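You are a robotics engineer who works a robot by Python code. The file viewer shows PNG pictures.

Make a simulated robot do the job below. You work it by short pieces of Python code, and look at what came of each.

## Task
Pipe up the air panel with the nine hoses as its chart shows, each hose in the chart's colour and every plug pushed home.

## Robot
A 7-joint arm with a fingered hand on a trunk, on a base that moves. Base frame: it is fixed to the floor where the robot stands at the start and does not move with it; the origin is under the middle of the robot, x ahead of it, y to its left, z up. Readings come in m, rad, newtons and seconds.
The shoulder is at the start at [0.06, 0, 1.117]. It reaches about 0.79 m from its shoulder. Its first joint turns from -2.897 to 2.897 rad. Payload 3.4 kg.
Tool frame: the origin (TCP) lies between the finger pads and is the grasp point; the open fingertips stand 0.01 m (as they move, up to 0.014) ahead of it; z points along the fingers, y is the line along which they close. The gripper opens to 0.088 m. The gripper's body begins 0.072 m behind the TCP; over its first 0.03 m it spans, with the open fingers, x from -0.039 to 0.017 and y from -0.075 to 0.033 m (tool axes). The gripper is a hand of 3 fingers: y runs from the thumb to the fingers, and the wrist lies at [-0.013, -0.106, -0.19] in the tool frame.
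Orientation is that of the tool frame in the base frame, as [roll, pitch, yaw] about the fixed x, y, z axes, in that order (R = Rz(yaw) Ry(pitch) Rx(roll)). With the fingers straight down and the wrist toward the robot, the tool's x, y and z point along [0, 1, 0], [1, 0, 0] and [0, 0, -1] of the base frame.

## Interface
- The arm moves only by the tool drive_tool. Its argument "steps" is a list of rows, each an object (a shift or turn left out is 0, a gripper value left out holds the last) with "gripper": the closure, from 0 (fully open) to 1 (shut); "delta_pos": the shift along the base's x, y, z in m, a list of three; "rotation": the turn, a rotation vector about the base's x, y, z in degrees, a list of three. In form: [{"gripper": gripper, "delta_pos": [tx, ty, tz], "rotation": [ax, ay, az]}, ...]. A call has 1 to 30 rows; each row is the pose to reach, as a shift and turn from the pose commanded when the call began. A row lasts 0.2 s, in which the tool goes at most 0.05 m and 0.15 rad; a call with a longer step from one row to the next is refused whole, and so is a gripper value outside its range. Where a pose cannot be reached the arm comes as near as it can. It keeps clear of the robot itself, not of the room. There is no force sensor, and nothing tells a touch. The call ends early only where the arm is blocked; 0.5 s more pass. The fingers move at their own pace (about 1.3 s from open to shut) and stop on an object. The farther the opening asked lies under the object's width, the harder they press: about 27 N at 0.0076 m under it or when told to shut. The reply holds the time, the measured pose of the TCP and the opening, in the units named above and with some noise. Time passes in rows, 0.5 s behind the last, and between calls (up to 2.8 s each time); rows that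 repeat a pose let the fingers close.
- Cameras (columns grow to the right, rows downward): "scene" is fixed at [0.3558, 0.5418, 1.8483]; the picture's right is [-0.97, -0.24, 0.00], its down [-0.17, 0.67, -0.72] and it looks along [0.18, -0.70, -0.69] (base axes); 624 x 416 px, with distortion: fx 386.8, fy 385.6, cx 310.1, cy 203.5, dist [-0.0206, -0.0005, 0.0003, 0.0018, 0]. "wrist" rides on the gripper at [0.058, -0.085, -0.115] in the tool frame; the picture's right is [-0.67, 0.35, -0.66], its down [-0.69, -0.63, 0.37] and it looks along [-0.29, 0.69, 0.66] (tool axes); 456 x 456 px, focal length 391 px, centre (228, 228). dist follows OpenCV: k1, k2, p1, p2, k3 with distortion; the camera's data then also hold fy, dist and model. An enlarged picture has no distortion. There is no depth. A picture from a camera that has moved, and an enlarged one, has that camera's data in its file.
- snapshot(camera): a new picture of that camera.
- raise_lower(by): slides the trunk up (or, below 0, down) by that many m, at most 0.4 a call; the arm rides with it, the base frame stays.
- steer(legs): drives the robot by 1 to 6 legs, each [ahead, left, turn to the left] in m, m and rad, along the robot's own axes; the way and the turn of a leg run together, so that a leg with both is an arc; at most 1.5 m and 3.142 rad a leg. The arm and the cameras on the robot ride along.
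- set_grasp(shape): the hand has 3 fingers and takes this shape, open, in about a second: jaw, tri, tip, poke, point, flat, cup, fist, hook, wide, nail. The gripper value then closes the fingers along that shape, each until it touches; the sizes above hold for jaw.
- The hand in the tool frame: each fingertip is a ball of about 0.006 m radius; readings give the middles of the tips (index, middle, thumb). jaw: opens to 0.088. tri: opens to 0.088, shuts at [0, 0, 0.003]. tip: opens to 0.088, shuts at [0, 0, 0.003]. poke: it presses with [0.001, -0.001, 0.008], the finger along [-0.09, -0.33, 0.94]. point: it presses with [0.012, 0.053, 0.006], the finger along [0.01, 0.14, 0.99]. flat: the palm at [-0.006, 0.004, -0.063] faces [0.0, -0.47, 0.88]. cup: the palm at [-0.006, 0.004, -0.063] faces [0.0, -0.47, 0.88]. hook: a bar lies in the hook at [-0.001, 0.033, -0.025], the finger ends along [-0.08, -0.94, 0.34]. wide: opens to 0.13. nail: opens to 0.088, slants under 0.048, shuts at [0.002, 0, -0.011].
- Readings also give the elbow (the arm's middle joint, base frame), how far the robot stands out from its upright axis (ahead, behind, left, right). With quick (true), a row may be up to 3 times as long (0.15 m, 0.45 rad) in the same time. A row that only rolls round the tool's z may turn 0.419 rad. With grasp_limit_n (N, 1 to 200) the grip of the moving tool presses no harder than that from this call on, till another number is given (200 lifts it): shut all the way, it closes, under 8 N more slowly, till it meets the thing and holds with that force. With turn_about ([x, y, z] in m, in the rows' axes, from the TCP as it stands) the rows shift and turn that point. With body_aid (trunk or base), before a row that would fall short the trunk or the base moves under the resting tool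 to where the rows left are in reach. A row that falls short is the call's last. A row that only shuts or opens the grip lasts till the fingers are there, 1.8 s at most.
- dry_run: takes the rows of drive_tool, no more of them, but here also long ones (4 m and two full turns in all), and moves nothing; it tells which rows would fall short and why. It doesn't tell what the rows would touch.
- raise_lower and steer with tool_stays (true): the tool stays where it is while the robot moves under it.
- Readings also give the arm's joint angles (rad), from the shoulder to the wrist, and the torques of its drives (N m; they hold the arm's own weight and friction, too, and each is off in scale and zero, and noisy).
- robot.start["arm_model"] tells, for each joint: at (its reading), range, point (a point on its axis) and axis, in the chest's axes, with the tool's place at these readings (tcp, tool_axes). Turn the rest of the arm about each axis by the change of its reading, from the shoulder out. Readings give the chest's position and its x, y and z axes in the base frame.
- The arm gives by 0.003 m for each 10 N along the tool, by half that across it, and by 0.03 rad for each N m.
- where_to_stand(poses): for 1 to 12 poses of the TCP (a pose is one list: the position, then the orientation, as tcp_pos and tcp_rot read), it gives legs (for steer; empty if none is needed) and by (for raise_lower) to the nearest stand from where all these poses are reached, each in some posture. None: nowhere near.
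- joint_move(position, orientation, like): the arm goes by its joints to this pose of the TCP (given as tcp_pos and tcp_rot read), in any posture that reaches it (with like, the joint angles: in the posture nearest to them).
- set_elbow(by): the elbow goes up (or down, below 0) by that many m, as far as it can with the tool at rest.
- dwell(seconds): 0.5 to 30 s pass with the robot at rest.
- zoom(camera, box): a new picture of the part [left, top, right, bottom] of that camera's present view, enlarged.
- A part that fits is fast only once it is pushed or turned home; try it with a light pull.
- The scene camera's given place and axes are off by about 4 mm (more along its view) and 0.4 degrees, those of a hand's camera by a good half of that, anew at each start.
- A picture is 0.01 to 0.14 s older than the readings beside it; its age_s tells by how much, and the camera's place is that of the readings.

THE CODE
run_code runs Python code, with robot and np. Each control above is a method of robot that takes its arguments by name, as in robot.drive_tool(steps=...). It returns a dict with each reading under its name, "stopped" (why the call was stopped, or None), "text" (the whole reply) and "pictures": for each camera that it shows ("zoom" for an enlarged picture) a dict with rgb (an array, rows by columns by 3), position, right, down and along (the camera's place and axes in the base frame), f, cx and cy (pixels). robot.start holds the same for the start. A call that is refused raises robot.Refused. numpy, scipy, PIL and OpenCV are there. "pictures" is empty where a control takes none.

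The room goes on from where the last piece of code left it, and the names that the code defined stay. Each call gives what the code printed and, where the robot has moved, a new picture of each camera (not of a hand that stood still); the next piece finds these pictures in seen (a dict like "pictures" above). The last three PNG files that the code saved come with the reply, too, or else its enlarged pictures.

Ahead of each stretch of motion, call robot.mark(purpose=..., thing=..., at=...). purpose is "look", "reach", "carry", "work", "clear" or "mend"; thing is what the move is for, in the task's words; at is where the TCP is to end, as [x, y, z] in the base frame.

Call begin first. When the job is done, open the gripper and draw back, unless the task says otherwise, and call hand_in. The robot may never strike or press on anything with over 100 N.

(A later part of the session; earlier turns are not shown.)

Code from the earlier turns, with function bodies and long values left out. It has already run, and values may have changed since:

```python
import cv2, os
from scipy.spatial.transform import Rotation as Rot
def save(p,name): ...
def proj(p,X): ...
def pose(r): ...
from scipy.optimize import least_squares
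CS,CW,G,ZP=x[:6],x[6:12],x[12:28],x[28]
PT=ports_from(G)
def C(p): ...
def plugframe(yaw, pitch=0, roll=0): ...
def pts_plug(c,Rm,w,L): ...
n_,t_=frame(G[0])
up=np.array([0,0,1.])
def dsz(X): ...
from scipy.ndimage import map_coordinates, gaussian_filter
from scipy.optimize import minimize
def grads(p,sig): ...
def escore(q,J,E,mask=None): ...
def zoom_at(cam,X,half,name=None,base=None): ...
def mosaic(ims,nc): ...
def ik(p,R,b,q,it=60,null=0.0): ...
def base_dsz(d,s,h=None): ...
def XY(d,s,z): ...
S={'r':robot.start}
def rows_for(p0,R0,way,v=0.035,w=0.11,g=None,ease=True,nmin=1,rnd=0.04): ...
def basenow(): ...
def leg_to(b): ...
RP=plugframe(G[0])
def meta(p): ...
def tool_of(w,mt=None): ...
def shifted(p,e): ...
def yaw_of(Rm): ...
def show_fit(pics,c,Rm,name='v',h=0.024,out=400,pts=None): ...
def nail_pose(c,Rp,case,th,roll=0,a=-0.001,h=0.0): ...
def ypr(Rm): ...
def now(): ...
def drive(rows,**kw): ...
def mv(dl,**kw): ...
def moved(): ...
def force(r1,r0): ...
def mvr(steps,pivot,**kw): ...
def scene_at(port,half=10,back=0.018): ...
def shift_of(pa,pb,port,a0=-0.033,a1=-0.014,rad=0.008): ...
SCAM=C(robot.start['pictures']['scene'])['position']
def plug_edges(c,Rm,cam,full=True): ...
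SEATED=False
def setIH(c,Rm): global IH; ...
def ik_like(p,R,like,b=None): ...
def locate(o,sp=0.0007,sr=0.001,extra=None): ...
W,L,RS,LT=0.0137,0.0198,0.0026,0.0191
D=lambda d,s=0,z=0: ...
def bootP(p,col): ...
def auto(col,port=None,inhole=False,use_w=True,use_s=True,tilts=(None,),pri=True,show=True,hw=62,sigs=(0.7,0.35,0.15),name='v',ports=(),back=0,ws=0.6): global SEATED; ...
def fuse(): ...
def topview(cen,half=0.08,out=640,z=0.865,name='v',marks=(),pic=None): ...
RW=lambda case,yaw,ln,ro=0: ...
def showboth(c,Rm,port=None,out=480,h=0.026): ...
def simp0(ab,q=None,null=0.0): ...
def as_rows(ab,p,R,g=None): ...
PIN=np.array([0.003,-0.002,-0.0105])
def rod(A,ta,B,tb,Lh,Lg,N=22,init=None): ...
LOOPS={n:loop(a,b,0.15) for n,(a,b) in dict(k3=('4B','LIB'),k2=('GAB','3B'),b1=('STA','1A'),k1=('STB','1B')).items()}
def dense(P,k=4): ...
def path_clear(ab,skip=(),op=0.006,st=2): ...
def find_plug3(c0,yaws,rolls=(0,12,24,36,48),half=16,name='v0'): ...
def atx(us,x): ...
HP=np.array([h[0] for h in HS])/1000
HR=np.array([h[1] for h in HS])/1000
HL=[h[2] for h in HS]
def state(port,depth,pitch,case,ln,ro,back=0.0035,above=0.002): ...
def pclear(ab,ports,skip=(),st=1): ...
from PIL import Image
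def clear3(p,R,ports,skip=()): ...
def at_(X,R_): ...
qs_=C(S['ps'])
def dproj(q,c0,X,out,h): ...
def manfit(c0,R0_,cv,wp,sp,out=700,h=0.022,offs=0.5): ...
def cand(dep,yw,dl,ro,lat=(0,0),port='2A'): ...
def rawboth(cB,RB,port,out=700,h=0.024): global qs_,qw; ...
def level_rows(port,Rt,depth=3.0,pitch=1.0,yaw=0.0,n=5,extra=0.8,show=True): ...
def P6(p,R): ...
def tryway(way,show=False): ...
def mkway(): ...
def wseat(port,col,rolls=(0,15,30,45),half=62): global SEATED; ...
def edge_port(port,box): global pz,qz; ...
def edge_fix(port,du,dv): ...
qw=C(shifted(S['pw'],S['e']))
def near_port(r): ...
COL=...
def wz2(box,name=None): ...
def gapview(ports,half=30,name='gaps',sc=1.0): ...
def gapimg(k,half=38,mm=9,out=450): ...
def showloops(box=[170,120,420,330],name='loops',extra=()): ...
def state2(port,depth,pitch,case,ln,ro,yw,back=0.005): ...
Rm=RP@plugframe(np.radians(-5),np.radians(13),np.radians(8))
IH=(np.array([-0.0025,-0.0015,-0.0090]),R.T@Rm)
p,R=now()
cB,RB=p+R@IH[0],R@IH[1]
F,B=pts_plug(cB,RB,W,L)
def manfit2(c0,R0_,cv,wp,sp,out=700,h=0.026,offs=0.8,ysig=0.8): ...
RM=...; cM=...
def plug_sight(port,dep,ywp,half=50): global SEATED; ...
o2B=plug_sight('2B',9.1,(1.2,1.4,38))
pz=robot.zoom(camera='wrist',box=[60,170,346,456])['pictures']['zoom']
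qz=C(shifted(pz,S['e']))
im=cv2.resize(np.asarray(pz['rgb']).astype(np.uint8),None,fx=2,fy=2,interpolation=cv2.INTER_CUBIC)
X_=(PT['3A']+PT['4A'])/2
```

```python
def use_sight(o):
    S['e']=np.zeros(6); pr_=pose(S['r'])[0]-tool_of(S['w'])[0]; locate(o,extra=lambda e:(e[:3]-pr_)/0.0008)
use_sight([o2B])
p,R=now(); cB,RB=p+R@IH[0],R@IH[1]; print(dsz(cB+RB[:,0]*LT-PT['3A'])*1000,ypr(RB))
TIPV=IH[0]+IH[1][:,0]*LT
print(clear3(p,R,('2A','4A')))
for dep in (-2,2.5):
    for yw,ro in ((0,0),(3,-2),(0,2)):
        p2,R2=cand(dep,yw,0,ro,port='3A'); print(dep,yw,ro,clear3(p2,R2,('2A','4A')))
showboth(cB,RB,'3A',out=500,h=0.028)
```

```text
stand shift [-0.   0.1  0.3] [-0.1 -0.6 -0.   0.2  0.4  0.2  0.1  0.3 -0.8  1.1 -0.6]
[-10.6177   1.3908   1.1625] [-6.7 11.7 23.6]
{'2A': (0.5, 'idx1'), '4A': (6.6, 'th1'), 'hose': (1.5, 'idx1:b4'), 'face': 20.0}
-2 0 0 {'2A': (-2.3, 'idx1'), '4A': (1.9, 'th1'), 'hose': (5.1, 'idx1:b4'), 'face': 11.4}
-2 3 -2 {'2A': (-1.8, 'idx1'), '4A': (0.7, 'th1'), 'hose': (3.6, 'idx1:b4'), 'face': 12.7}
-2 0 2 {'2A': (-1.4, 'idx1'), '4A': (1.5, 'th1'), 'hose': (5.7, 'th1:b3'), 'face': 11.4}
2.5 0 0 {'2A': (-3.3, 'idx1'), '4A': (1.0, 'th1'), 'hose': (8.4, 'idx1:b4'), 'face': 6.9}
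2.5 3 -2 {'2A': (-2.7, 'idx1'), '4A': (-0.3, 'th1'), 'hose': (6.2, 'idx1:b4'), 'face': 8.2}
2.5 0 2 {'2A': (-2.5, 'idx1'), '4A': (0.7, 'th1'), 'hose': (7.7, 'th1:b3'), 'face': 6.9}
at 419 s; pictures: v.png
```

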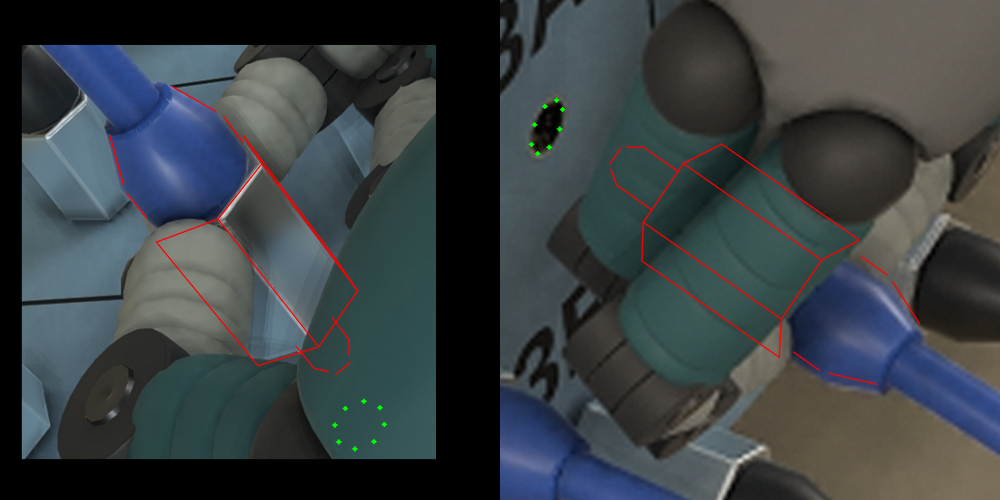

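```python
FREE=S['r']; rv=up*2.0+n_*2.5
robot.mark(purpose='work',thing='push last blue hose plug into 3A',at=[float(a) for a in p+n_*0.014-t_*0.003])
r=mvr([(2.5,-1.6,-0.1,rv*0.5),(6.0,-2.2,-0.4,rv),(9.3,-2.1,-0.5,rv),(12.2,-2.1,-0.2,rv),(14.2,-2.6,1.2,rv)],TIPV)
moved(); print(force(r,FREE),r['fingertips']); fuse()
o2B=plug_sight('2B',9.1,(1.2,1.4,38)); use_sight([o2B])
p,R=now(); cB,RB=p+R@IH[0],R@IH[1]; print(dsz(cB+RB[:,0]*LT-PT['3A'])*1000,ypr(RB)); print(clear3(p,R,('2A','4A')))
res_=auto('blue','3A',tilts=((10,-1,0),(14,-1,0)),pri=True,sigs=(0.35,0.15))
p,R=now(); cB,RB=p+R@IH[0],R@IH[1]; rawboth(cB,RB,'3A',out=700,h=0.026)
F,B=pts_plug(cB,RB,W,L)
for k in range(6): print(k,np.round(dproj(qw,cB,B[k],700,0.026)),np.round(dproj(qw,cB,F[k],700,0.026)))
```

```text
t 420.9 stopped None tcp dsz [ 0.7376 -0.0991  0.9681] open 0.0075 q [0.276, 1.098, 0.613, 0.97, 0.358, 0.826, -1.913] tq [0.48, -14.77, 2.52, -6.43, 0.38, -0.94, -0.09]
moved fk [12.8 -3.   0.4] tcp [11.1 -2.3 -0.7]
[ 4.6 -0.3  0.9] [[0.0035, 0.0085, -0.0109], [-0.0074, -0.0013, -0.0492], [0.0021, -0.0105, -0.0121]]
2B offset s,z [ 0.4 -0.8] 0.3
stand shift [-0.1 -0.1  0.2] [ 0.4  0.1 -0.2 -0.1  0.3  0.1 -0.2 -0.1  0.9  0.   0.5]
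[ 2.1357 -1.421   1.2744] [-5.  11.9 26.2]
{'2A': (0.7, 'idx1'), '4A': (-1.6, 'th1'), 'hose': (7.1, 'th1:b3'), 'face': 8.3}
plug [ 0.7371 -0.1018  0.9801] ypr [-4.3 10.5 25.3] | in hand [ -3.5  -1.3 -11.4] tilt 11.4 skew -0.8
score 0.3 tip - port [ 1.9 -0.8  0.1] scene off [-0.2  0.1 -0.2] lean 22.4
0 [340. 177.] [475. 361.]
1 [371. 220.] [510. 411.]
2 [306. 304.] [453. 495.]
3 [211. 338.] [360. 523.]
4 [188. 288.] [331. 468.]
5 [252. 211.] [388. 390.]
at 421 s; pictures: scene, wrist, w_2B.png, v.png, raw.png
```

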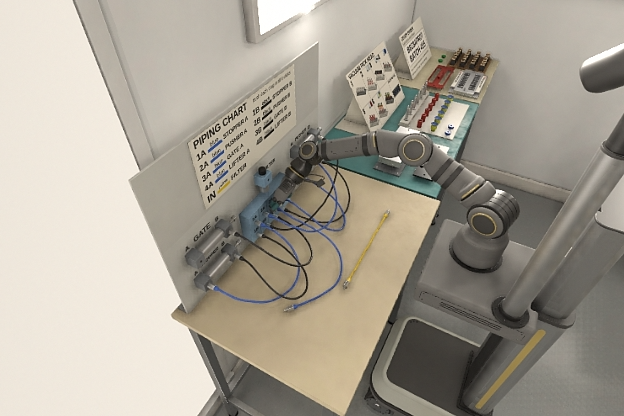

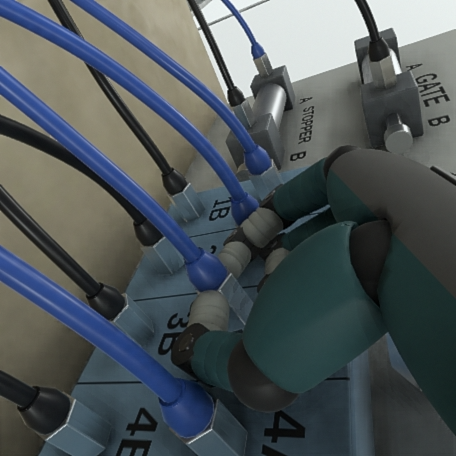

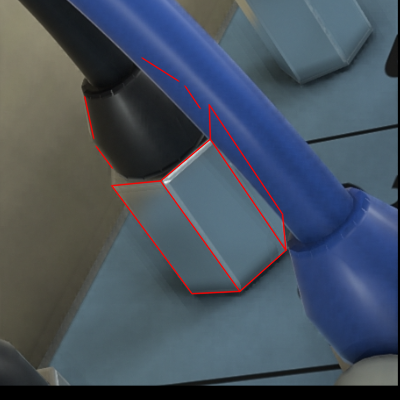

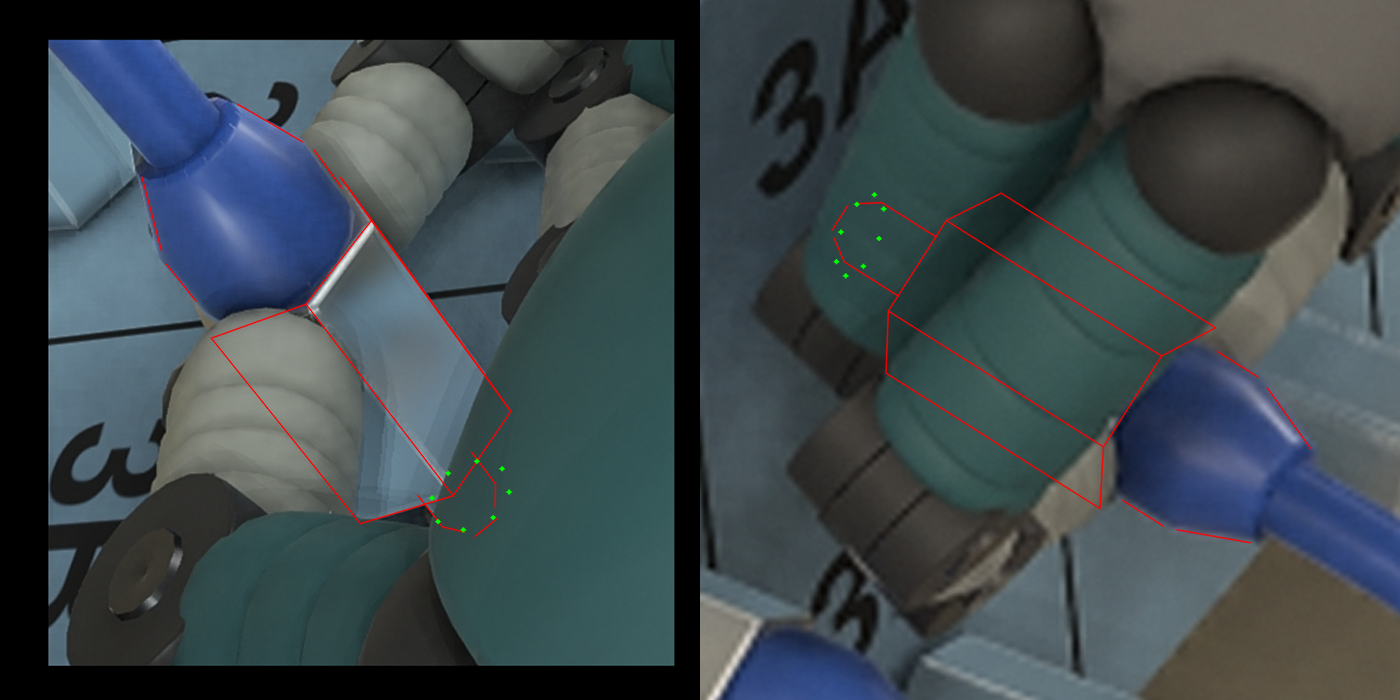

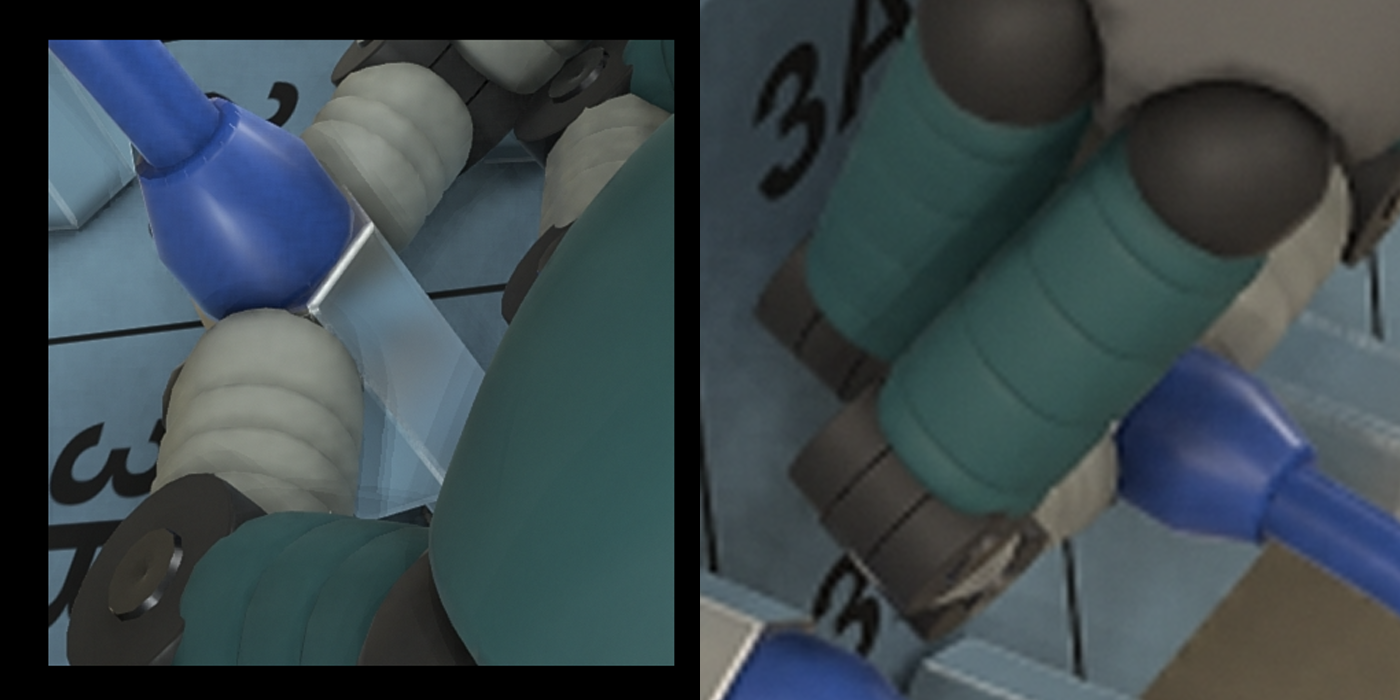

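```python
Rt=RW('B',-1.5,27,5.5)
st=level_rows('3A',Rt,depth=3.0,pitch=-1.5,n=3,extra=0.3)
l=st[-1]; st+=[(l[0]+2.5,l[1]+0.2,l[2]-0.2,l[3]),(l[0]+5.0,l[1]+0.3,l[2]-0.6,l[3])]
r=mvr(st,PIN); moved(); print(force(r,FREE),r['fingertips']); fuse()
o2B=plug_sight('2B',9.1,(1.2,1.4,38)); use_sight([o2B])
res_=auto('blue','3A',inhole=True,tilts=((25,-1,0),(20,-1,0)),pri=False)
p,R=now(); cB,RB=p+R@IH[0],R@IH[1]; showboth(cB,RB,'3A',out=600,h=0.026); print(clear3(p,R,('2A','4A')))
```

```text
[[0.1, -0.4, 1.5], [0.2, -1.0, 3.6], [0.4, -1.4, 5.1]] [-3.1 -4.7 -0.2]
t 422.2 stopped None tcp dsz [ 0.7421 -0.0999  0.972 ] open 0.0075 q [0.283, 1.052, 0.616, 1.045, 0.34, 0.731, -1.957] tq [2.08, -16.9, 2.7, -9.31, 0.44, -2.44, -0.27]
moved fk [ 4.7 -1.1  3.1] tcp [ 4.5 -0.8  3.9]
[11.3 -1.2  3.2] [[0.0035, 0.0085, -0.0109], [-0.0074, -0.0013, -0.0492], [0.0037, -0.0119, -0.0125]]
2B offset s,z [-1.  -0.6] 0.37
stand shift [-0.5  0.4  0.5] [ 0.6 -0.6 -0.5  0.8  0.6  0.4 -0.3  0.3  0.6  0.7  0.6]
plug [ 0.7396 -0.1016  0.9824] ypr [-4.8  3.9 23.8] | in hand [ -2.1  -1.5 -10.1] tilt 22.5 skew -2.8
score 0.35 tip - port [ 4.9 -0.8  0.3] scene off [ 0.1 -0.1  0.1] lean 26.8
{'2A': (0.5, 'idx1'), '4A': (0.2, 'th1'), 'hose': (11.6, 'th1:b3'), 'face': 6.5}
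at 422 s; pictures: scene, wrist, w_2B.png, v.png
```

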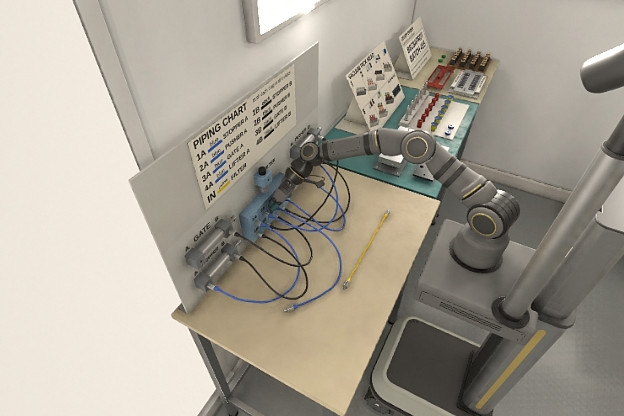

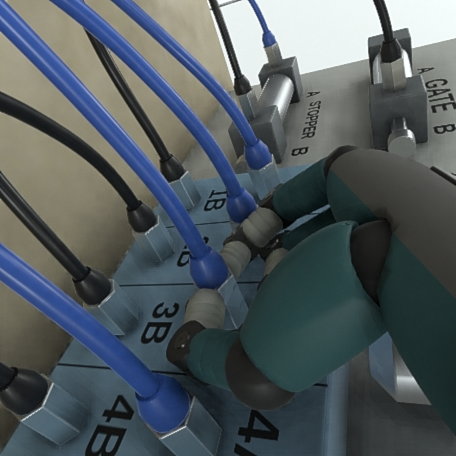

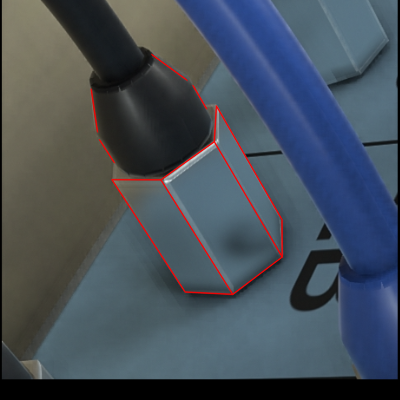

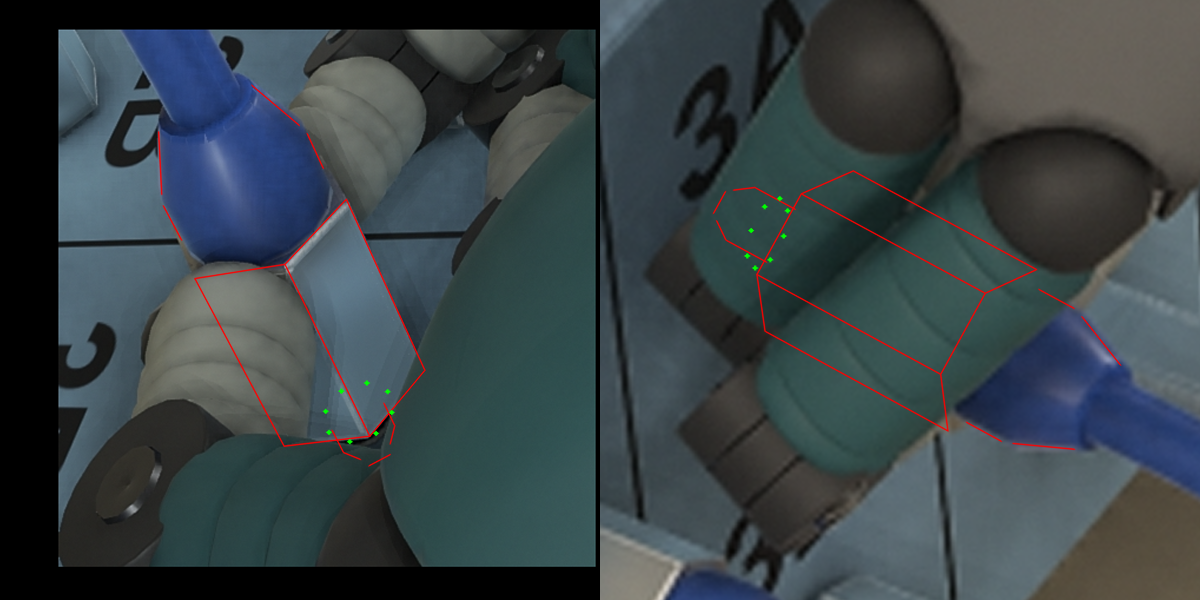

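```python
r=mvr([(1.6,-0.5,0.3,t_*-0.7),(4.0,-1.0,0.3,t_*-1.5),(6.3,-1.1,0.1,t_*-2.0),(8.2,-1.1,0.0,t_*-2.0),(8.2,-1.1,0.0,t_*-2.0)],PIN)
moved(); print(force(r,FREE),r['fingertips']); fuse()
o2B=plug_sight('2B',9.1,(1.2,1.4,38)); use_sight([o2B])
res_=auto('blue','3A',inhole=True,tilts=((27,-2,0),),pri=False)
p,R=now(); cB,RB=p+R@IH[0],R@IH[1]; showboth(cB,RB,'3A',out=600,h=0.026); print(clear3(p,R,('2A','4A')))
pa=scene_at('3A',10,0.018)
```

```text
t 423.3 stopped None tcp dsz [ 0.7482 -0.0994  0.974 ] open 0.008 q [0.284, 1.068, 0.627, 1.028, 0.34, 0.716, -1.986] tq [2.97, -17.39, 2.36, -10.87, 0.41, -3.43, -0.38]
moved fk [6.5 0.1 0.5] tcp [6.1 0.5 2. ]
[16.4 -1.5  2.9] [[0.0035, 0.0085, -0.0109], [-0.0074, -0.0013, -0.0492], [0.0055, -0.012, -0.012]]
2B offset s,z [-0.6  0. ] 0.38
stand shift [-0.5  0.4  0.7] [ 0.2 -0.4 -0.5  0.7  1.1  0.2 -0.1  0.2  0.4  0.1 -0.7]
plug [ 0.7438 -0.1016  0.983 ] ypr [-5.4  2.8 26.7] | in hand [ -0.6  -1.5 -10.7] tilt 25.3 skew -4.1
score 0.39 tip - port [ 9.  -1.   0.6] scene off [-0.2 -0.1  0. ] lean 28.6
{'2A': (0.7, 'idx1'), '4A': (0.2, 'th1'), 'hose': (15.7, 'idx1:b4'), 'face': 1.6}
at 423 s; pictures: scene, wrist, w_2B.png, v.png
```

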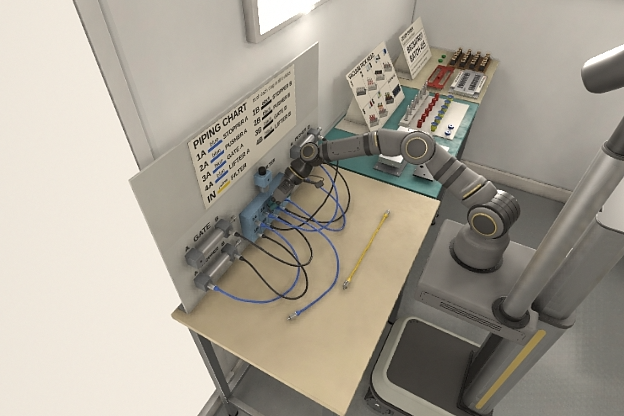

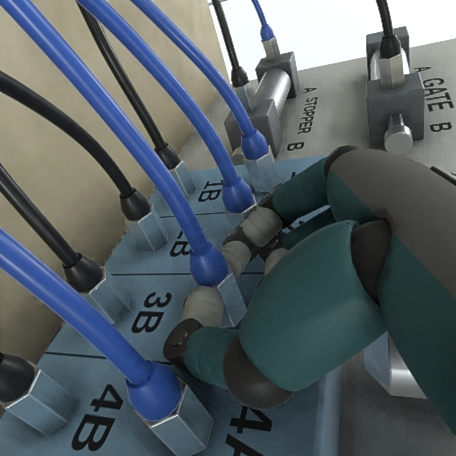

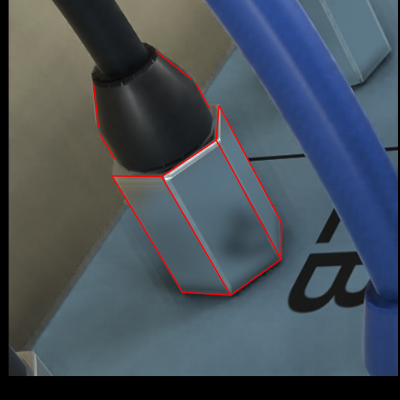

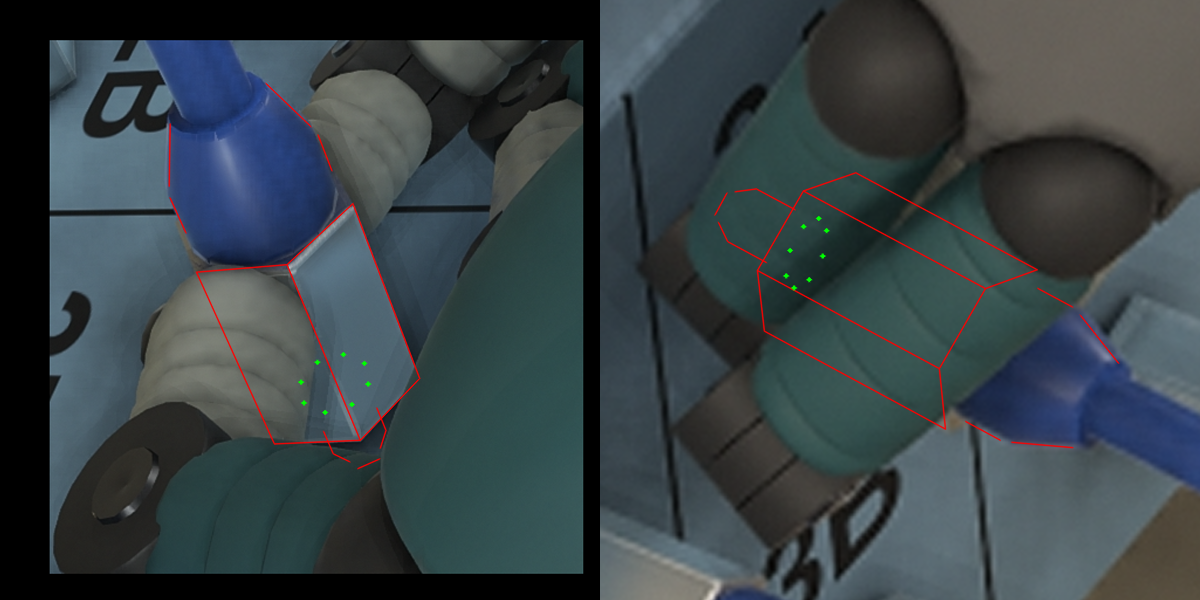

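```python
r=mv([(0.6,-1.0,0.4),(1.2,-1.8,0.7),(1.2,-1.8,0.7)]); f1=force(r,FREE); print(f1); pa=scene_at('3A',10,0.018)
robot.mark(purpose='work',thing='light pull on last blue hose plug in 3A',at=[float(a) for a in now()[0]-n_*0.005])
bk=f1[0]*0.45+4.8
r=mv([(-bk*0.35,0.4,-0.3),(-bk*0.7,0.9,-0.6),(-bk*0.92,1.2,-0.8),(-bk,1.2,-0.8)]); print('pull',force(r,FREE)); moved(); fuse()
o2B=plug_sight('2B',9.1,(1.2,1.4,38)); use_sight([o2B])
res_=auto('blue','3A',inhole=True,pri=False,back=-0.0015,name='v1')
pb=scene_at('3A',10,0.018); print(shift_of(pa,pb,'3A',a0=-0.038,a1=-0.029))
save(np.vstack([np.asarray(pa['rgb']),np.asarray(pb['rgb'])]).astype(np.uint8),'cmp')
```

```text
t 424.0 stopped None tcp dsz [ 0.7484 -0.1007  0.9729] open 0.0081 q [0.283, 1.073, 0.627, 1.018, 0.339, 0.723, -1.986] tq [4.97, -18.12, 1.6, -11.92, 0.26, -3.89, -0.49]
[17.2 -4.3  4.1]
t 425.4 stopped None tcp dsz [ 0.7464 -0.1032  0.9726] open 0.0061 q [0.314, 1.037, 0.642, 1.094, 0.349, 0.682, -2.0] tq [1.02, -14.58, 3.09, -3.72, 0.22, 0.77, 0.12]
pull [-6.3 -2.8  3.3]
moved fk [-6.2 -2.5  1.2] tcp [-2.  -2.5 -0.3]
2B offset s,z [-1.4  0.2] 0.37
stand shift [-0.1 -0.   0. ] [ 0.2 -0.7 -0.1 -0.   0.   0.3 -0.   0.3 -0.5  1.5  0.5]
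plug [ 0.7449 -0.1023  0.9825] ypr [-0.3  4.  20.5] | in hand [-3.9  0.7 -8.6] tilt 24.8 skew 1.7
score 0.37 tip - port [10.3  0.2  0.4] scene off [ 0.2  0.2 -0.1] lean 28.8
(array([-1.99,  3.71]), np.float64(0.818))
at 425 s; pictures: scene, wrist, w_2B.png, v1.png, cmp.png
```

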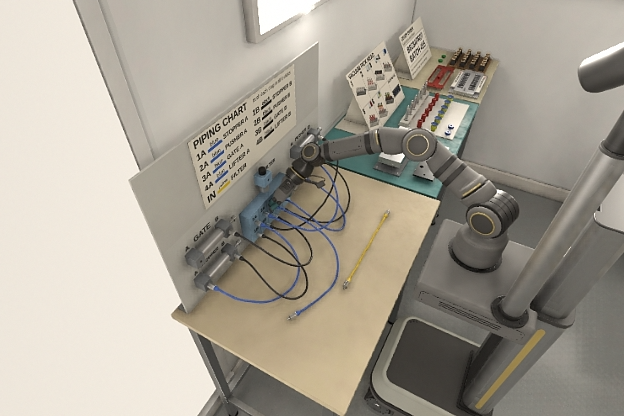

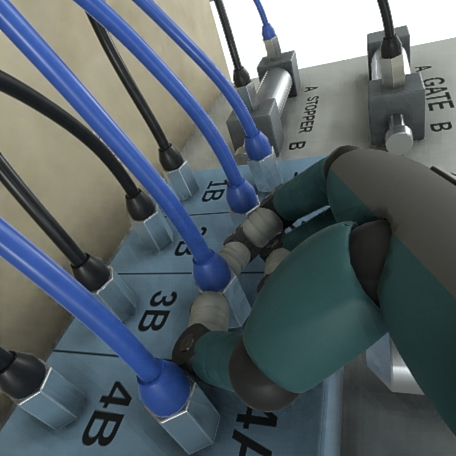

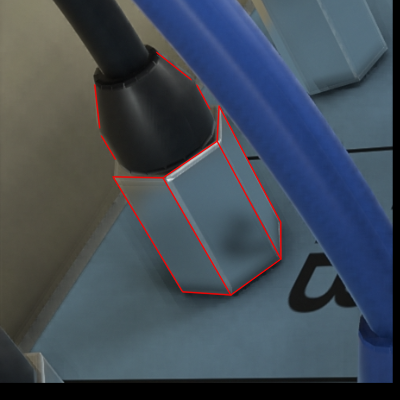

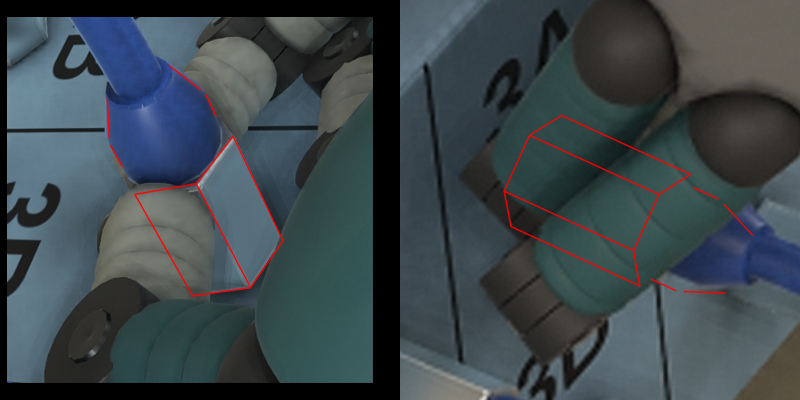

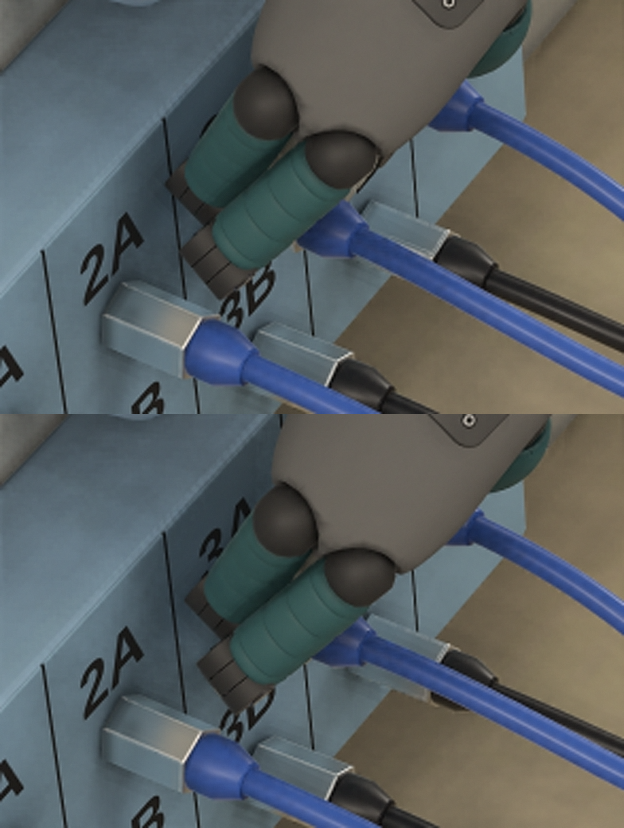

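```python
p,R=now(); robot.mark(purpose='clear',thing='last blue hose plug in 3A',at=[float(a) for a in p-n_*0.02-R[:,2]*0.05])
r=drive([{'delta_pos':D(3.0,1.0,-0.5),'gripper':0.83},{'delta_pos':D(3.0,1.0,-0.5),'gripper':0.83}]); print(force(r,FREE),r['fingertips']); fuse()
o2B=plug_sight('2B',9.1,(1.2,1.4,38)); 
uv=o2B; use_sight([o2B])
for k_,col,ro_ in (('2B','black',(38,)),('3B','black',(0,15,30,45)),('4B','black',(0,15,30,45)),('4A','blue',(0,15,30,45)),('3A','blue',(20,))): wseat(k_,col,rolls=ro_)
save(mosaic([np.asarray(Image.open('w_%s.png'%k_).convert('RGB')) for k_ in ('3B','4B','4A','3A')],4),'b3')
topview(XY(0.50,0.02,0.865),half=0.22,out=800,name='v')
```

```text
t 426.5 stopped None tcp dsz [ 0.7451 -0.1004  0.9749] open 0.0163 q [0.307, 1.04, 0.639, 1.086, 0.347, 0.682, -1.995] tq [1.4, -13.56, 1.82, -4.47, 0.01, -0.33, -0.03]
[ 0.6 -2.1 -0.8] [[0.0022, 0.013, -0.0101], [-0.0074, -0.0013, -0.0492], [0.0025, -0.0148, -0.0109]]
2B offset s,z [ 0.2 -0.3] 0.37
stand shift [0.1 0.  0.8] [ 0.2  0.1  0.2 -0.   1.2  0.1 -0.1 -0.   0.1  0.  -0.9]
2B depth 9.4 yaw,pitch,roll [ 1.1  1.4 38.5] lat [ 0.3 -0.3] score 0.52
3B depth 8.8 yaw,pitch,roll [ 2.5  3.9 30.4] lat [-0.1 -0.4] score 0.54
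4B depth 8.4 yaw,pitch,roll [ 3.3  4.4 50.1] lat [-0.4  0.1] score 0.6
4A depth 7.8 yaw,pitch,roll [ 2.7  5.4 -0.3] lat [-0.5  0.3] score 0.51
3A depth 9.4 yaw,pitch,roll [-0.5  3.8 20. ] lat [ 0.1 -0.1] score 0.37
at 426 s; pictures: scene, wrist, w_3A.png, b3.png, v.png
```

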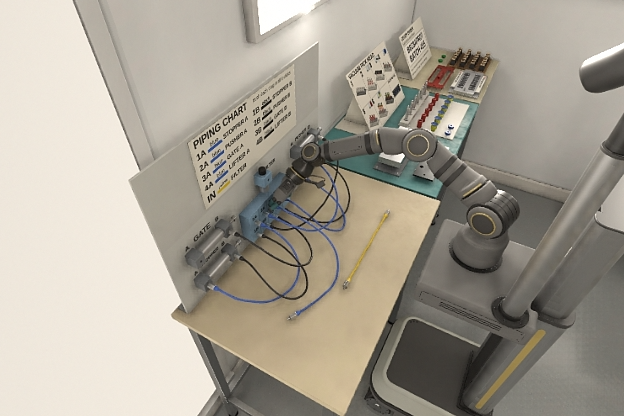

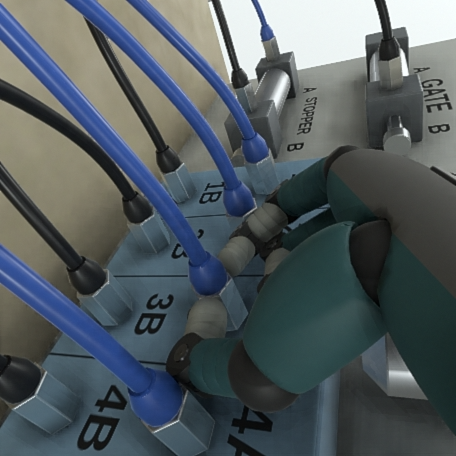

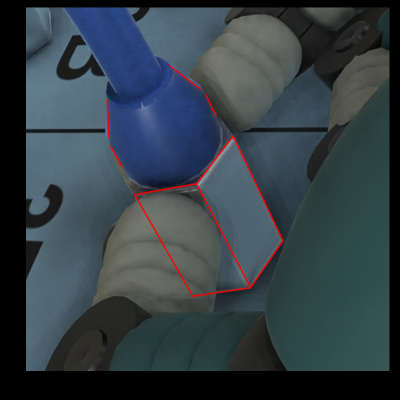

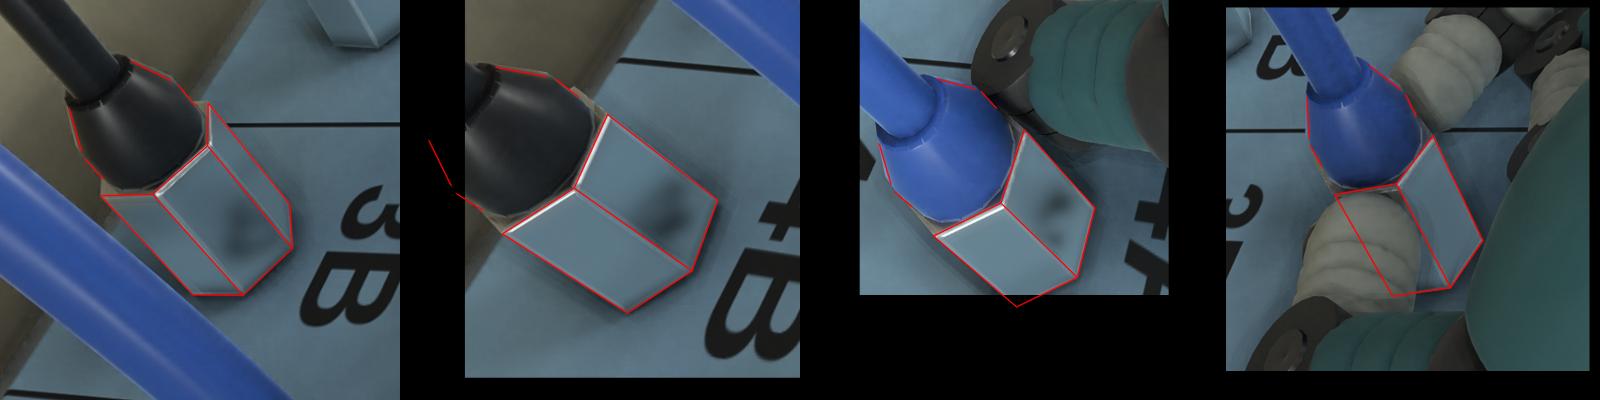

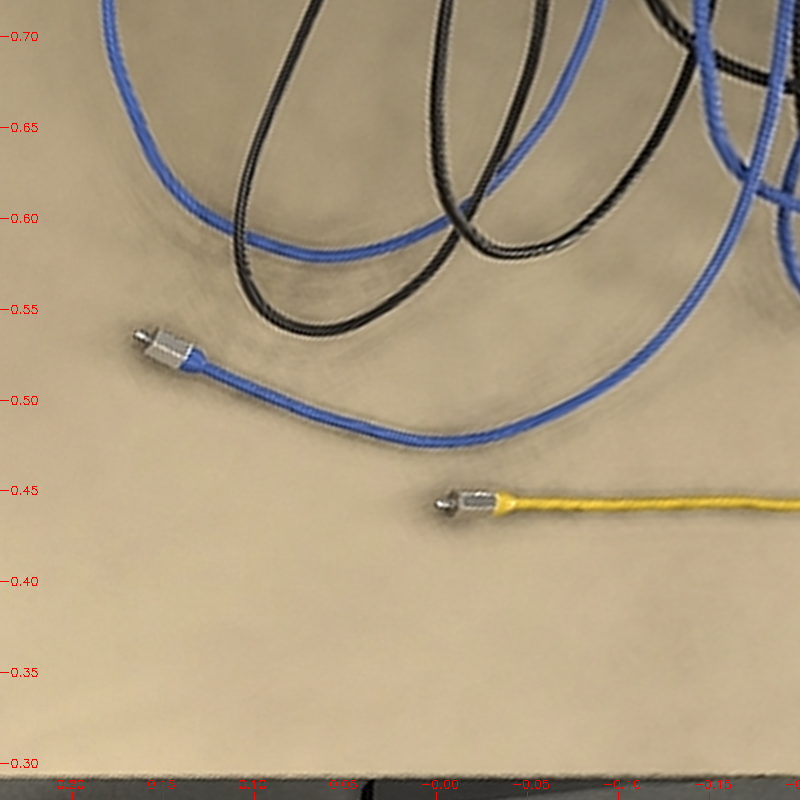

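```python
COL['3A']='blue'
ORI={'3B':(2.5,3.9,30.4),'4B':(3.3,4.4,50.1),'4A':(2.7,5.4,-0.3),'3A':(-0.5,3.8,20),'2B':(1.1,1.4,38.5),'2A':(-1,2.6,-19.5)}
c,Rp=find_plug3(XY(0.5255,0.150,ZP),(62,68,74),rolls=(0,15,30,45))
ps=robot.zoom(camera='scene',box=[205,215,340,320])['pictures']['zoom']; q=C(ps); im=np.asarray(ps['rgb']).astype(np.uint8)
from scipy.ndimage import distance_transform_edt
def fit_loop(P0,col,Lg=0.15,wimg=1.0):
    m=bootP(ps,col[0] if col!='black' else 'k')>0.5; ins=distance_transform_edt(m); DT=gaussian_filter(distance_transform_edt(~m)-ins,1.0)+2.5
    s_=np.concatenate([[0],np.cumsum(np.linalg.norm(np.diff(P0,axis=0),axis=1))]); N=30; tt=np.linspace(0,s_[-1],N+1); P=np.stack([np.interp(tt,s_,P0[:,k]) for k in range(3)],1); l=s_[-1]/N
    def f(x):
        Q=P.copy(); Q[2:-2]+=x.reshape(-1,3)/1000; uv=proj(q,Q[:,0:1]*n_+Q[:,1:2]*t_+Q[:,2:3]*up)
        dt=map_coordinates(DT,[uv[3:-3,1],uv[3:-3,0]],order=1,mode='nearest'); sg=np.linalg.norm(np.diff(Q,axis=0),axis=1)
        return np.concatenate([dt*wimg/2.0,(sg-l)*1000/0.1,np.diff(Q-P,2,axis=0).ravel()*1000/0.5,x/25])
    so=least_squares(f,np.zeros((N-3)*3),loss='soft_l1'); Q=P.copy(); Q[2:-2]+=so.x.reshape(-1,3)/1000; return dense(Q)
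NEW={k:fit_loop(LOOPS[k],cl) for k,cl in (('k1','black'),('b1','blue'),('k2','black'))}
im2=cv2.resize(im,None,fx=2,fy=2,interpolation=cv2.INTER_CUBIC)
for k,P in NEW.items():
    print(k,'apex',np.round(P[np.argmin(P[:,0])],3),'old',np.round(LOOPS[k][np.argmin(LOOPS[k][:,0])],3),'zmin',P[:,2].min().round(3))
    for u,v in proj(q,np.array([XY(*a) for a in P[::2]])): cv2.circle(im2,(int(u*2+1),int(v*2+1)),2,(255,0,0),-1)
save(im2,'loops')
```

```text
[(np.float64(0.52), [62.0, -2.0, 4.0]), (np.float64(0.52), [62.0, -2.0, 4.0]), (np.float64(0.51), [63.0, -1.0, 4.0]), (np.float64(0.51), [63.0, -1.0, 4.0]), (np.float64(0.51), [63.0, -0.0, 4.0]), (np.float64(0.51), [62.0, -2.0, 2.0])]
[0.5263 0.1502 0.8688] [62.1 -0.   4.3]
k1 apex [0.54  0.062 0.857] old [0.537 0.047 0.866] zmin 0.856
b1 apex [0.566 0.082 0.894] old [0.561 0.093 0.894] zmin 0.894
k2 apex [0.557 0.019 0.934] old [0.558 0.022 0.932] zmin 0.909
at 426 s; pictures: v0.png, loops.png
```

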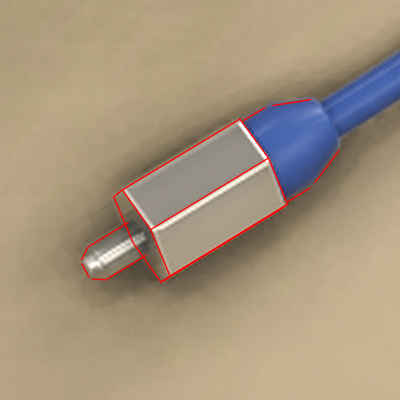

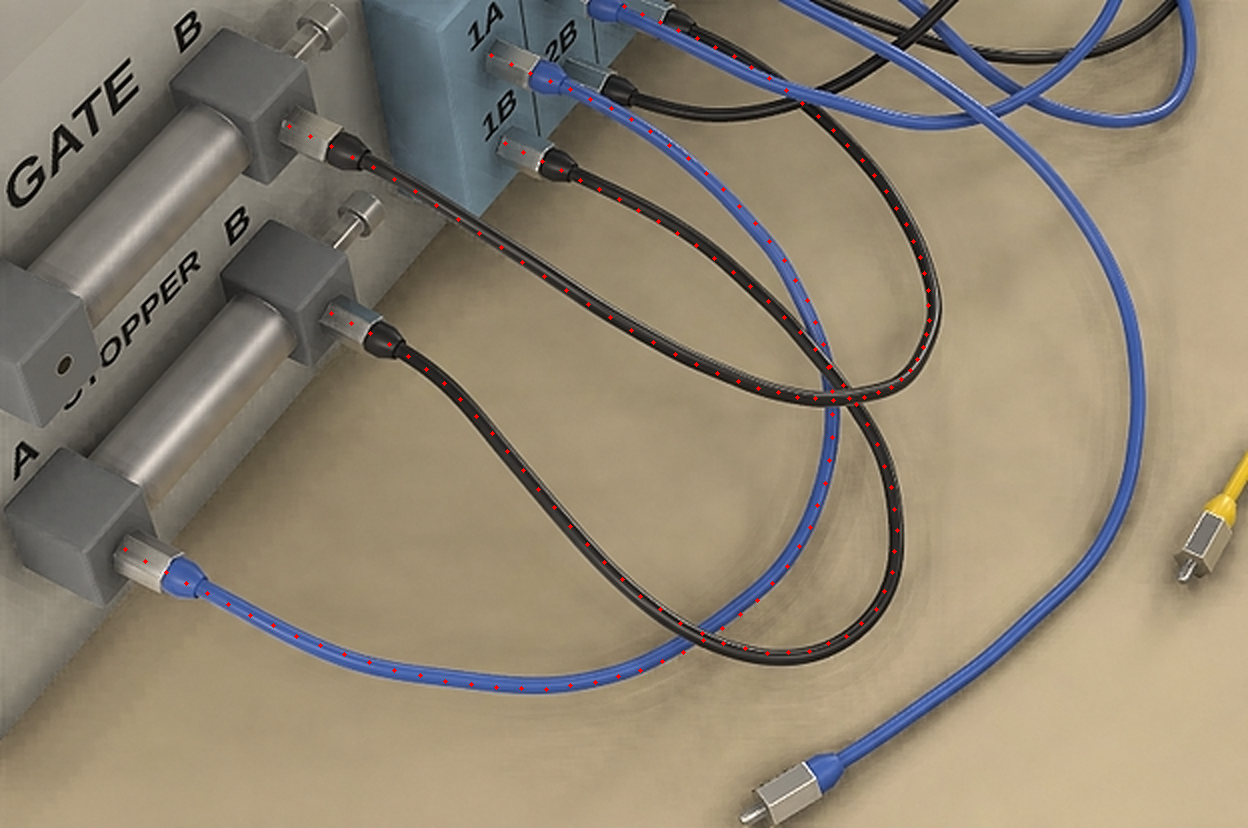

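```python
def along_ray(P,dz):
    SC=dsz(SCAM); s_=np.linspace(0,1,len(P)); w_=np.sin(np.pi*s_)**2*dz; return P+(SC-P)/(SC[2]-P[:,2:3])*w_[:,None]
LOOPS['b1']=along_ray(NEW['b1'],-0.010); LOOPS['k2']=NEW['k2']; LOOPS['k1']=along_ray(NEW['k1'],0.032)
for k in ('k1','b1'):
    P=LOOPS[k]; m=(P[:,0]<0.60)&(P[:,1]>0.07); print(k,np.round(P[m][::4],3).tolist())
def hp_clear(p,R,op=0.007,names=('k1','b1','k2')):
    H=HP.copy()
    for i,l in enumerate(HL):
        if l in('idx0','idx1'): H[i,1]+=op*(1 if l=='idx0' else 0.8)
        if l=='idx2': H[i,1]+=op*0.4
        if l in('th0','th1'): H[i,1]-=op*0.8
    X=np.array([dsz(a) for a in p+H@R.T]); o={}
    for n in names:
        Dm=np.linalg.norm(X[:,None]-LOOPS[n][None],axis=2)-HR[:,None]-0.003; o[n]=(round(float(Dm.min()*1000),1),HL[np.unravel_index(Dm.argmin(),Dm.shape)[0]])
    return o
for th_ in (0,8,16,24):
    for dy in (0,10):
        pg_,Rg_=nail_pose(c,plugframe(yaw_of(Rp)+np.radians(dy)),'A',th_,-2,a=-0.004,h=0.0); print(th_,dy,hp_clear(pg_,Rg_))
SL=np.append(base_dsz(0.081,0.017),basenow()[3])
pg_,Rg_=nail_pose(c,plugframe(yaw_of(Rp)),'A',12,-2,a=-0.004,h=0.0)
for b_ in (None,SL): print(np.round(ik_like(pg_,Rg_,np.array([-0.2,0.55,0,1.9,-0.9,-0.25,1.3]),b_)[0],2),ik_like(pg_,Rg_,np.array([-0.2,0.55,0,1.9,-0.9,-0.25,1.3]),b_)[1])
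```

```text
k1 [[0.599, 0.133, 0.924], [0.583, 0.133, 0.918], [0.567, 0.13, 0.911], [0.554, 0.124, 0.905], [0.542, 0.114, 0.899], [0.534, 0.1, 0.893], [0.53, 0.084, 0.889]]
b1 [[0.598, 0.161, 0.901], [0.589, 0.146, 0.895], [0.582, 0.13, 0.89], [0.576, 0.113, 0.887], [0.572, 0.095, 0.884], [0.569, 0.077, 0.884]]
0 0 {'k1': (-7.5, 'idx2'), 'b1': (4.5, 'idx1'), 'k2': (64.5, 'palmB0')}
0 10 {'k1': (-7.2, 'mid2'), 'b1': (3.8, 'idx1'), 'k2': (65.9, 'palmB0')}
8 0 {'k1': (-7.4, 'idx2'), 'b1': (4.8, 'idx1'), 'k2': (62.1, 'palmB0')}
8 10 {'k1': (-8.5, 'mid2'), 'b1': (3.8, 'idx1'), 'k2': (62.2, 'palmB0')}
16 0 {'k1': (-8.3, 'mid2'), 'b1': (5.2, 'idx1'), 'k2': (60.6, 'palmB0')}
16 10 {'k1': (-8.6, 'idx2'), 'b1': (3.6, 'idx1'), 'k2': (59.9, 'palmB0')}
24 0 {'k1': (-7.6, 'mid2'), 'b1': (5.5, 'idx1'), 'k2': (59.8, 'palmB0')}
24 10 {'k1': (-5.2, 'idx2'), 'b1': (3.6, 'idx1'), 'k2': (58.5, 'palmB0')}
[-1.09  0.96 -0.16  1.43 -0.89  0.72  2.25] 9.012355864911645e-06
[-1.38  0.85 -0.9   2.28 -0.19 -0.16  1.56] 2.602882795981836e-05
at 426 s; pictures: none, as the robot has not moved
```

```python
th=12; ro=-2
LOOPS['b2']=dense(np.vstack([dsz(PT['3A']),rod(dsz(PT['3A'])+np.array([-0.0325,0,-0.002]),np.array([-np.cos(0.06),0,-np.sin(0.06)]),dsz(c)-dsz(Rp[:,0])*0.022,-dsz(Rp[:,0]),0.474,0.15,init=np.concatenate([np.linspace(np.pi,1.08,22),-0.6*np.sin(np.linspace(0.2,np.pi,22))]))]))
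pg,Rg=nail_pose(c,plugframe(yaw_of(Rp)),'A',th,ro,a=-0.003,h=0.010); ax=plugframe(yaw_of(Rp))[:,0]
p,R=now()
ret=[(p-R[:,2]*0.005,R),(p-R[:,2]*0.013-n_*0.002,R),(p-R[:,2]*0.026-n_*0.007,R)]
for a in ret: print(clear3(*a,('2A','4A'),('b2',)))
rows,ab=rows_for(*ret[-1],[(p-R[:,2]*0.07-n_*0.025,R),(XY(0.63,-0.09,1.08),RW('B',-50,14,-6)),(XY(0.575,-0.06,1.075),RW('A',72,8,4))],v=0.045,w=0.143)
ab=ret+ab; q1=simp0(ab); path_clear(ab,skip=('b2',)); print(len(ab))
leg=leg_to(SL); print(leg,dsz(np.append(basenow()[:2],0)))
sh=np.append(SL[:2]-basenow()[:2],0); path_clear([(ab[-1][0]+sh*f,ab[-1][1]) for f in np.linspace(0,1,9)],st=1)
rows2,ab2=rows_for(ab[-1][0]+sh,ab[-1][1],[(pg+ax*0.045+up*0.05,Rg),(pg+ax*0.028+up*0.006,Rg),(pg,Rg)],v=0.04,w=0.14,rnd=0.02)
q_=q1.copy()
for a in ab2: q_,e_,_=ik(*a,SL,q_); print(np.round(dsz(a[0]),3),np.round(q_,2),round(e_,4),hp_clear(*a))
print(robot.dry_run(steps=as_rows(ab,p,R,0.71))['text'][:100])
```

```text
{'2A': (5.6, 'idx1'), '4A': (1.0, 'th0'), 'hose': (13.7, 'th1:b3'), 'face': 7.1}
{'2A': (11.8, 'idx1'), '4A': (4.6, 'th0'), 'hose': (13.4, 'th0:b3'), 'face': 13.0}
{'2A': (23.1, 'idx0'), '4A': (15.4, 'th0'), 'hose': (18.1, 'th0:b3'), 'face': 28.1}
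sim end [-0.66  0.18 -0.22  1.83 -0.44  0.67  1.11] err 0.0002 elbow [ 0.207 -0.194  1.368] min|J6| 0.5 margin [2.2  1.05 1.82 0.74 2.41 1.33 1.  ]
[(-0.008, 'th knuckle', 'b3'), (0.009, 'th knuckle', 'b3'), (0.05, 'th knuckle', 'b3'), (0.076, 'th knuckle', 'b3'), (0.091, 'idx tip', 'b4'), (0.105, 'idx tip', 'b4'), (0.11, 'idx tip', 'b4'), (0.113, 'idx tip', 'b4'), (0.116, 'idx tip', 'b4'), (0.119, 'idx tip', 'b4')]
20
[0.002679201104366461, 0.254058531479054, 0.0016356221441643504] [ 0.0781 -0.2371  0.    ]
[(0.119, 'idx tip', 'b4'), (0.125, 'idx tip', 'b4'), (0.11, 'idx tip', 'k2'), (0.088, 'idx tip', 'k2'), (0.071, 'idx tip', 'k2'), (0.065, 'idx tip', 'k2'), (0.071, 'idx tip', 'k2'), (0.087, 'idx tip', 'k2'), (0.109, 'idx knuckle', 'k2')]
[0.575 0.193 1.061] [-0.68  0.19 -0.23  1.87 -0.49  0.63  1.18] 0.0 {'k1': (143.4, 'idx0'), 'b1': (142.8, 'idx0'), 'k2': (95.4, 'idx1')}
[0.569 0.192 1.031] [-0.73  0.21 -0.26  1.96 -0.62  0.54  1.37] 0.0001 {'k1': (116.5, 'idx0'), 'b1': (117.6, 'idx0'), 'k2': (82.2, 'idx1')}
[0.562 0.191 0.995] [-0.81  0.26 -0.32  2.05 -0.8   0.45  1.64] 0.0001 {'k1': (85.9, 'idx0'), 'b1': (88.6, 'idx0'), 'k2': (73.8, 'mid2')}
[0.555 0.189 0.959] [-0.92  0.34 -0.42  2.11 -1.01  0.37  1.96] 0.0002 {'k1': (57.5, 'idx0'), 'b1': (60.5, 'idx0'), 'k2': (65.1, 'mid2')}
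[0.548 0.187 0.924] [-1.07  0.47 -0.55  2.15 -1.24  0.29  2.34] 0.0 {'k1': (34.5, 'idx1'), 'b1': (35.2, 'idx0'), 'k2': (65.2, 'palmB0')}
[0.542 0.178 0.89 ] [-1.37  0.73 -0.88  2.18 -1.39  0.03  2.69] 0.0001 {'k1': (11.8, 'idx1'), 'b1': (14.6, 'idx1'), 'k2': (66.3, 'palmB0')}
[0.533 0.16  0.871] [-1.59  1.07 -1.13  2.24 -1.17 -0.29  2.72] 0.0 {'k1': (-2.9, 'idx2'), 'b1': (5.9, 'idx1'), 'k2': (62.4, 'palmB0')}
[0.526 0.148 0.868] [-1.64  1.17 -1.18  2.28 -1.09 -0.39  2.7 ] 0.0 {'k1': (-7.2, 'idx2'), 'b1': (7.4, 'idx1'), 'k2': (56.6, 'palmB0')}
every row is in reach
fingertips at the last pose, as now bent (base frame): [[0.554, -0.212, 1.083]
at 426 s; pictures: scene, wrist
```

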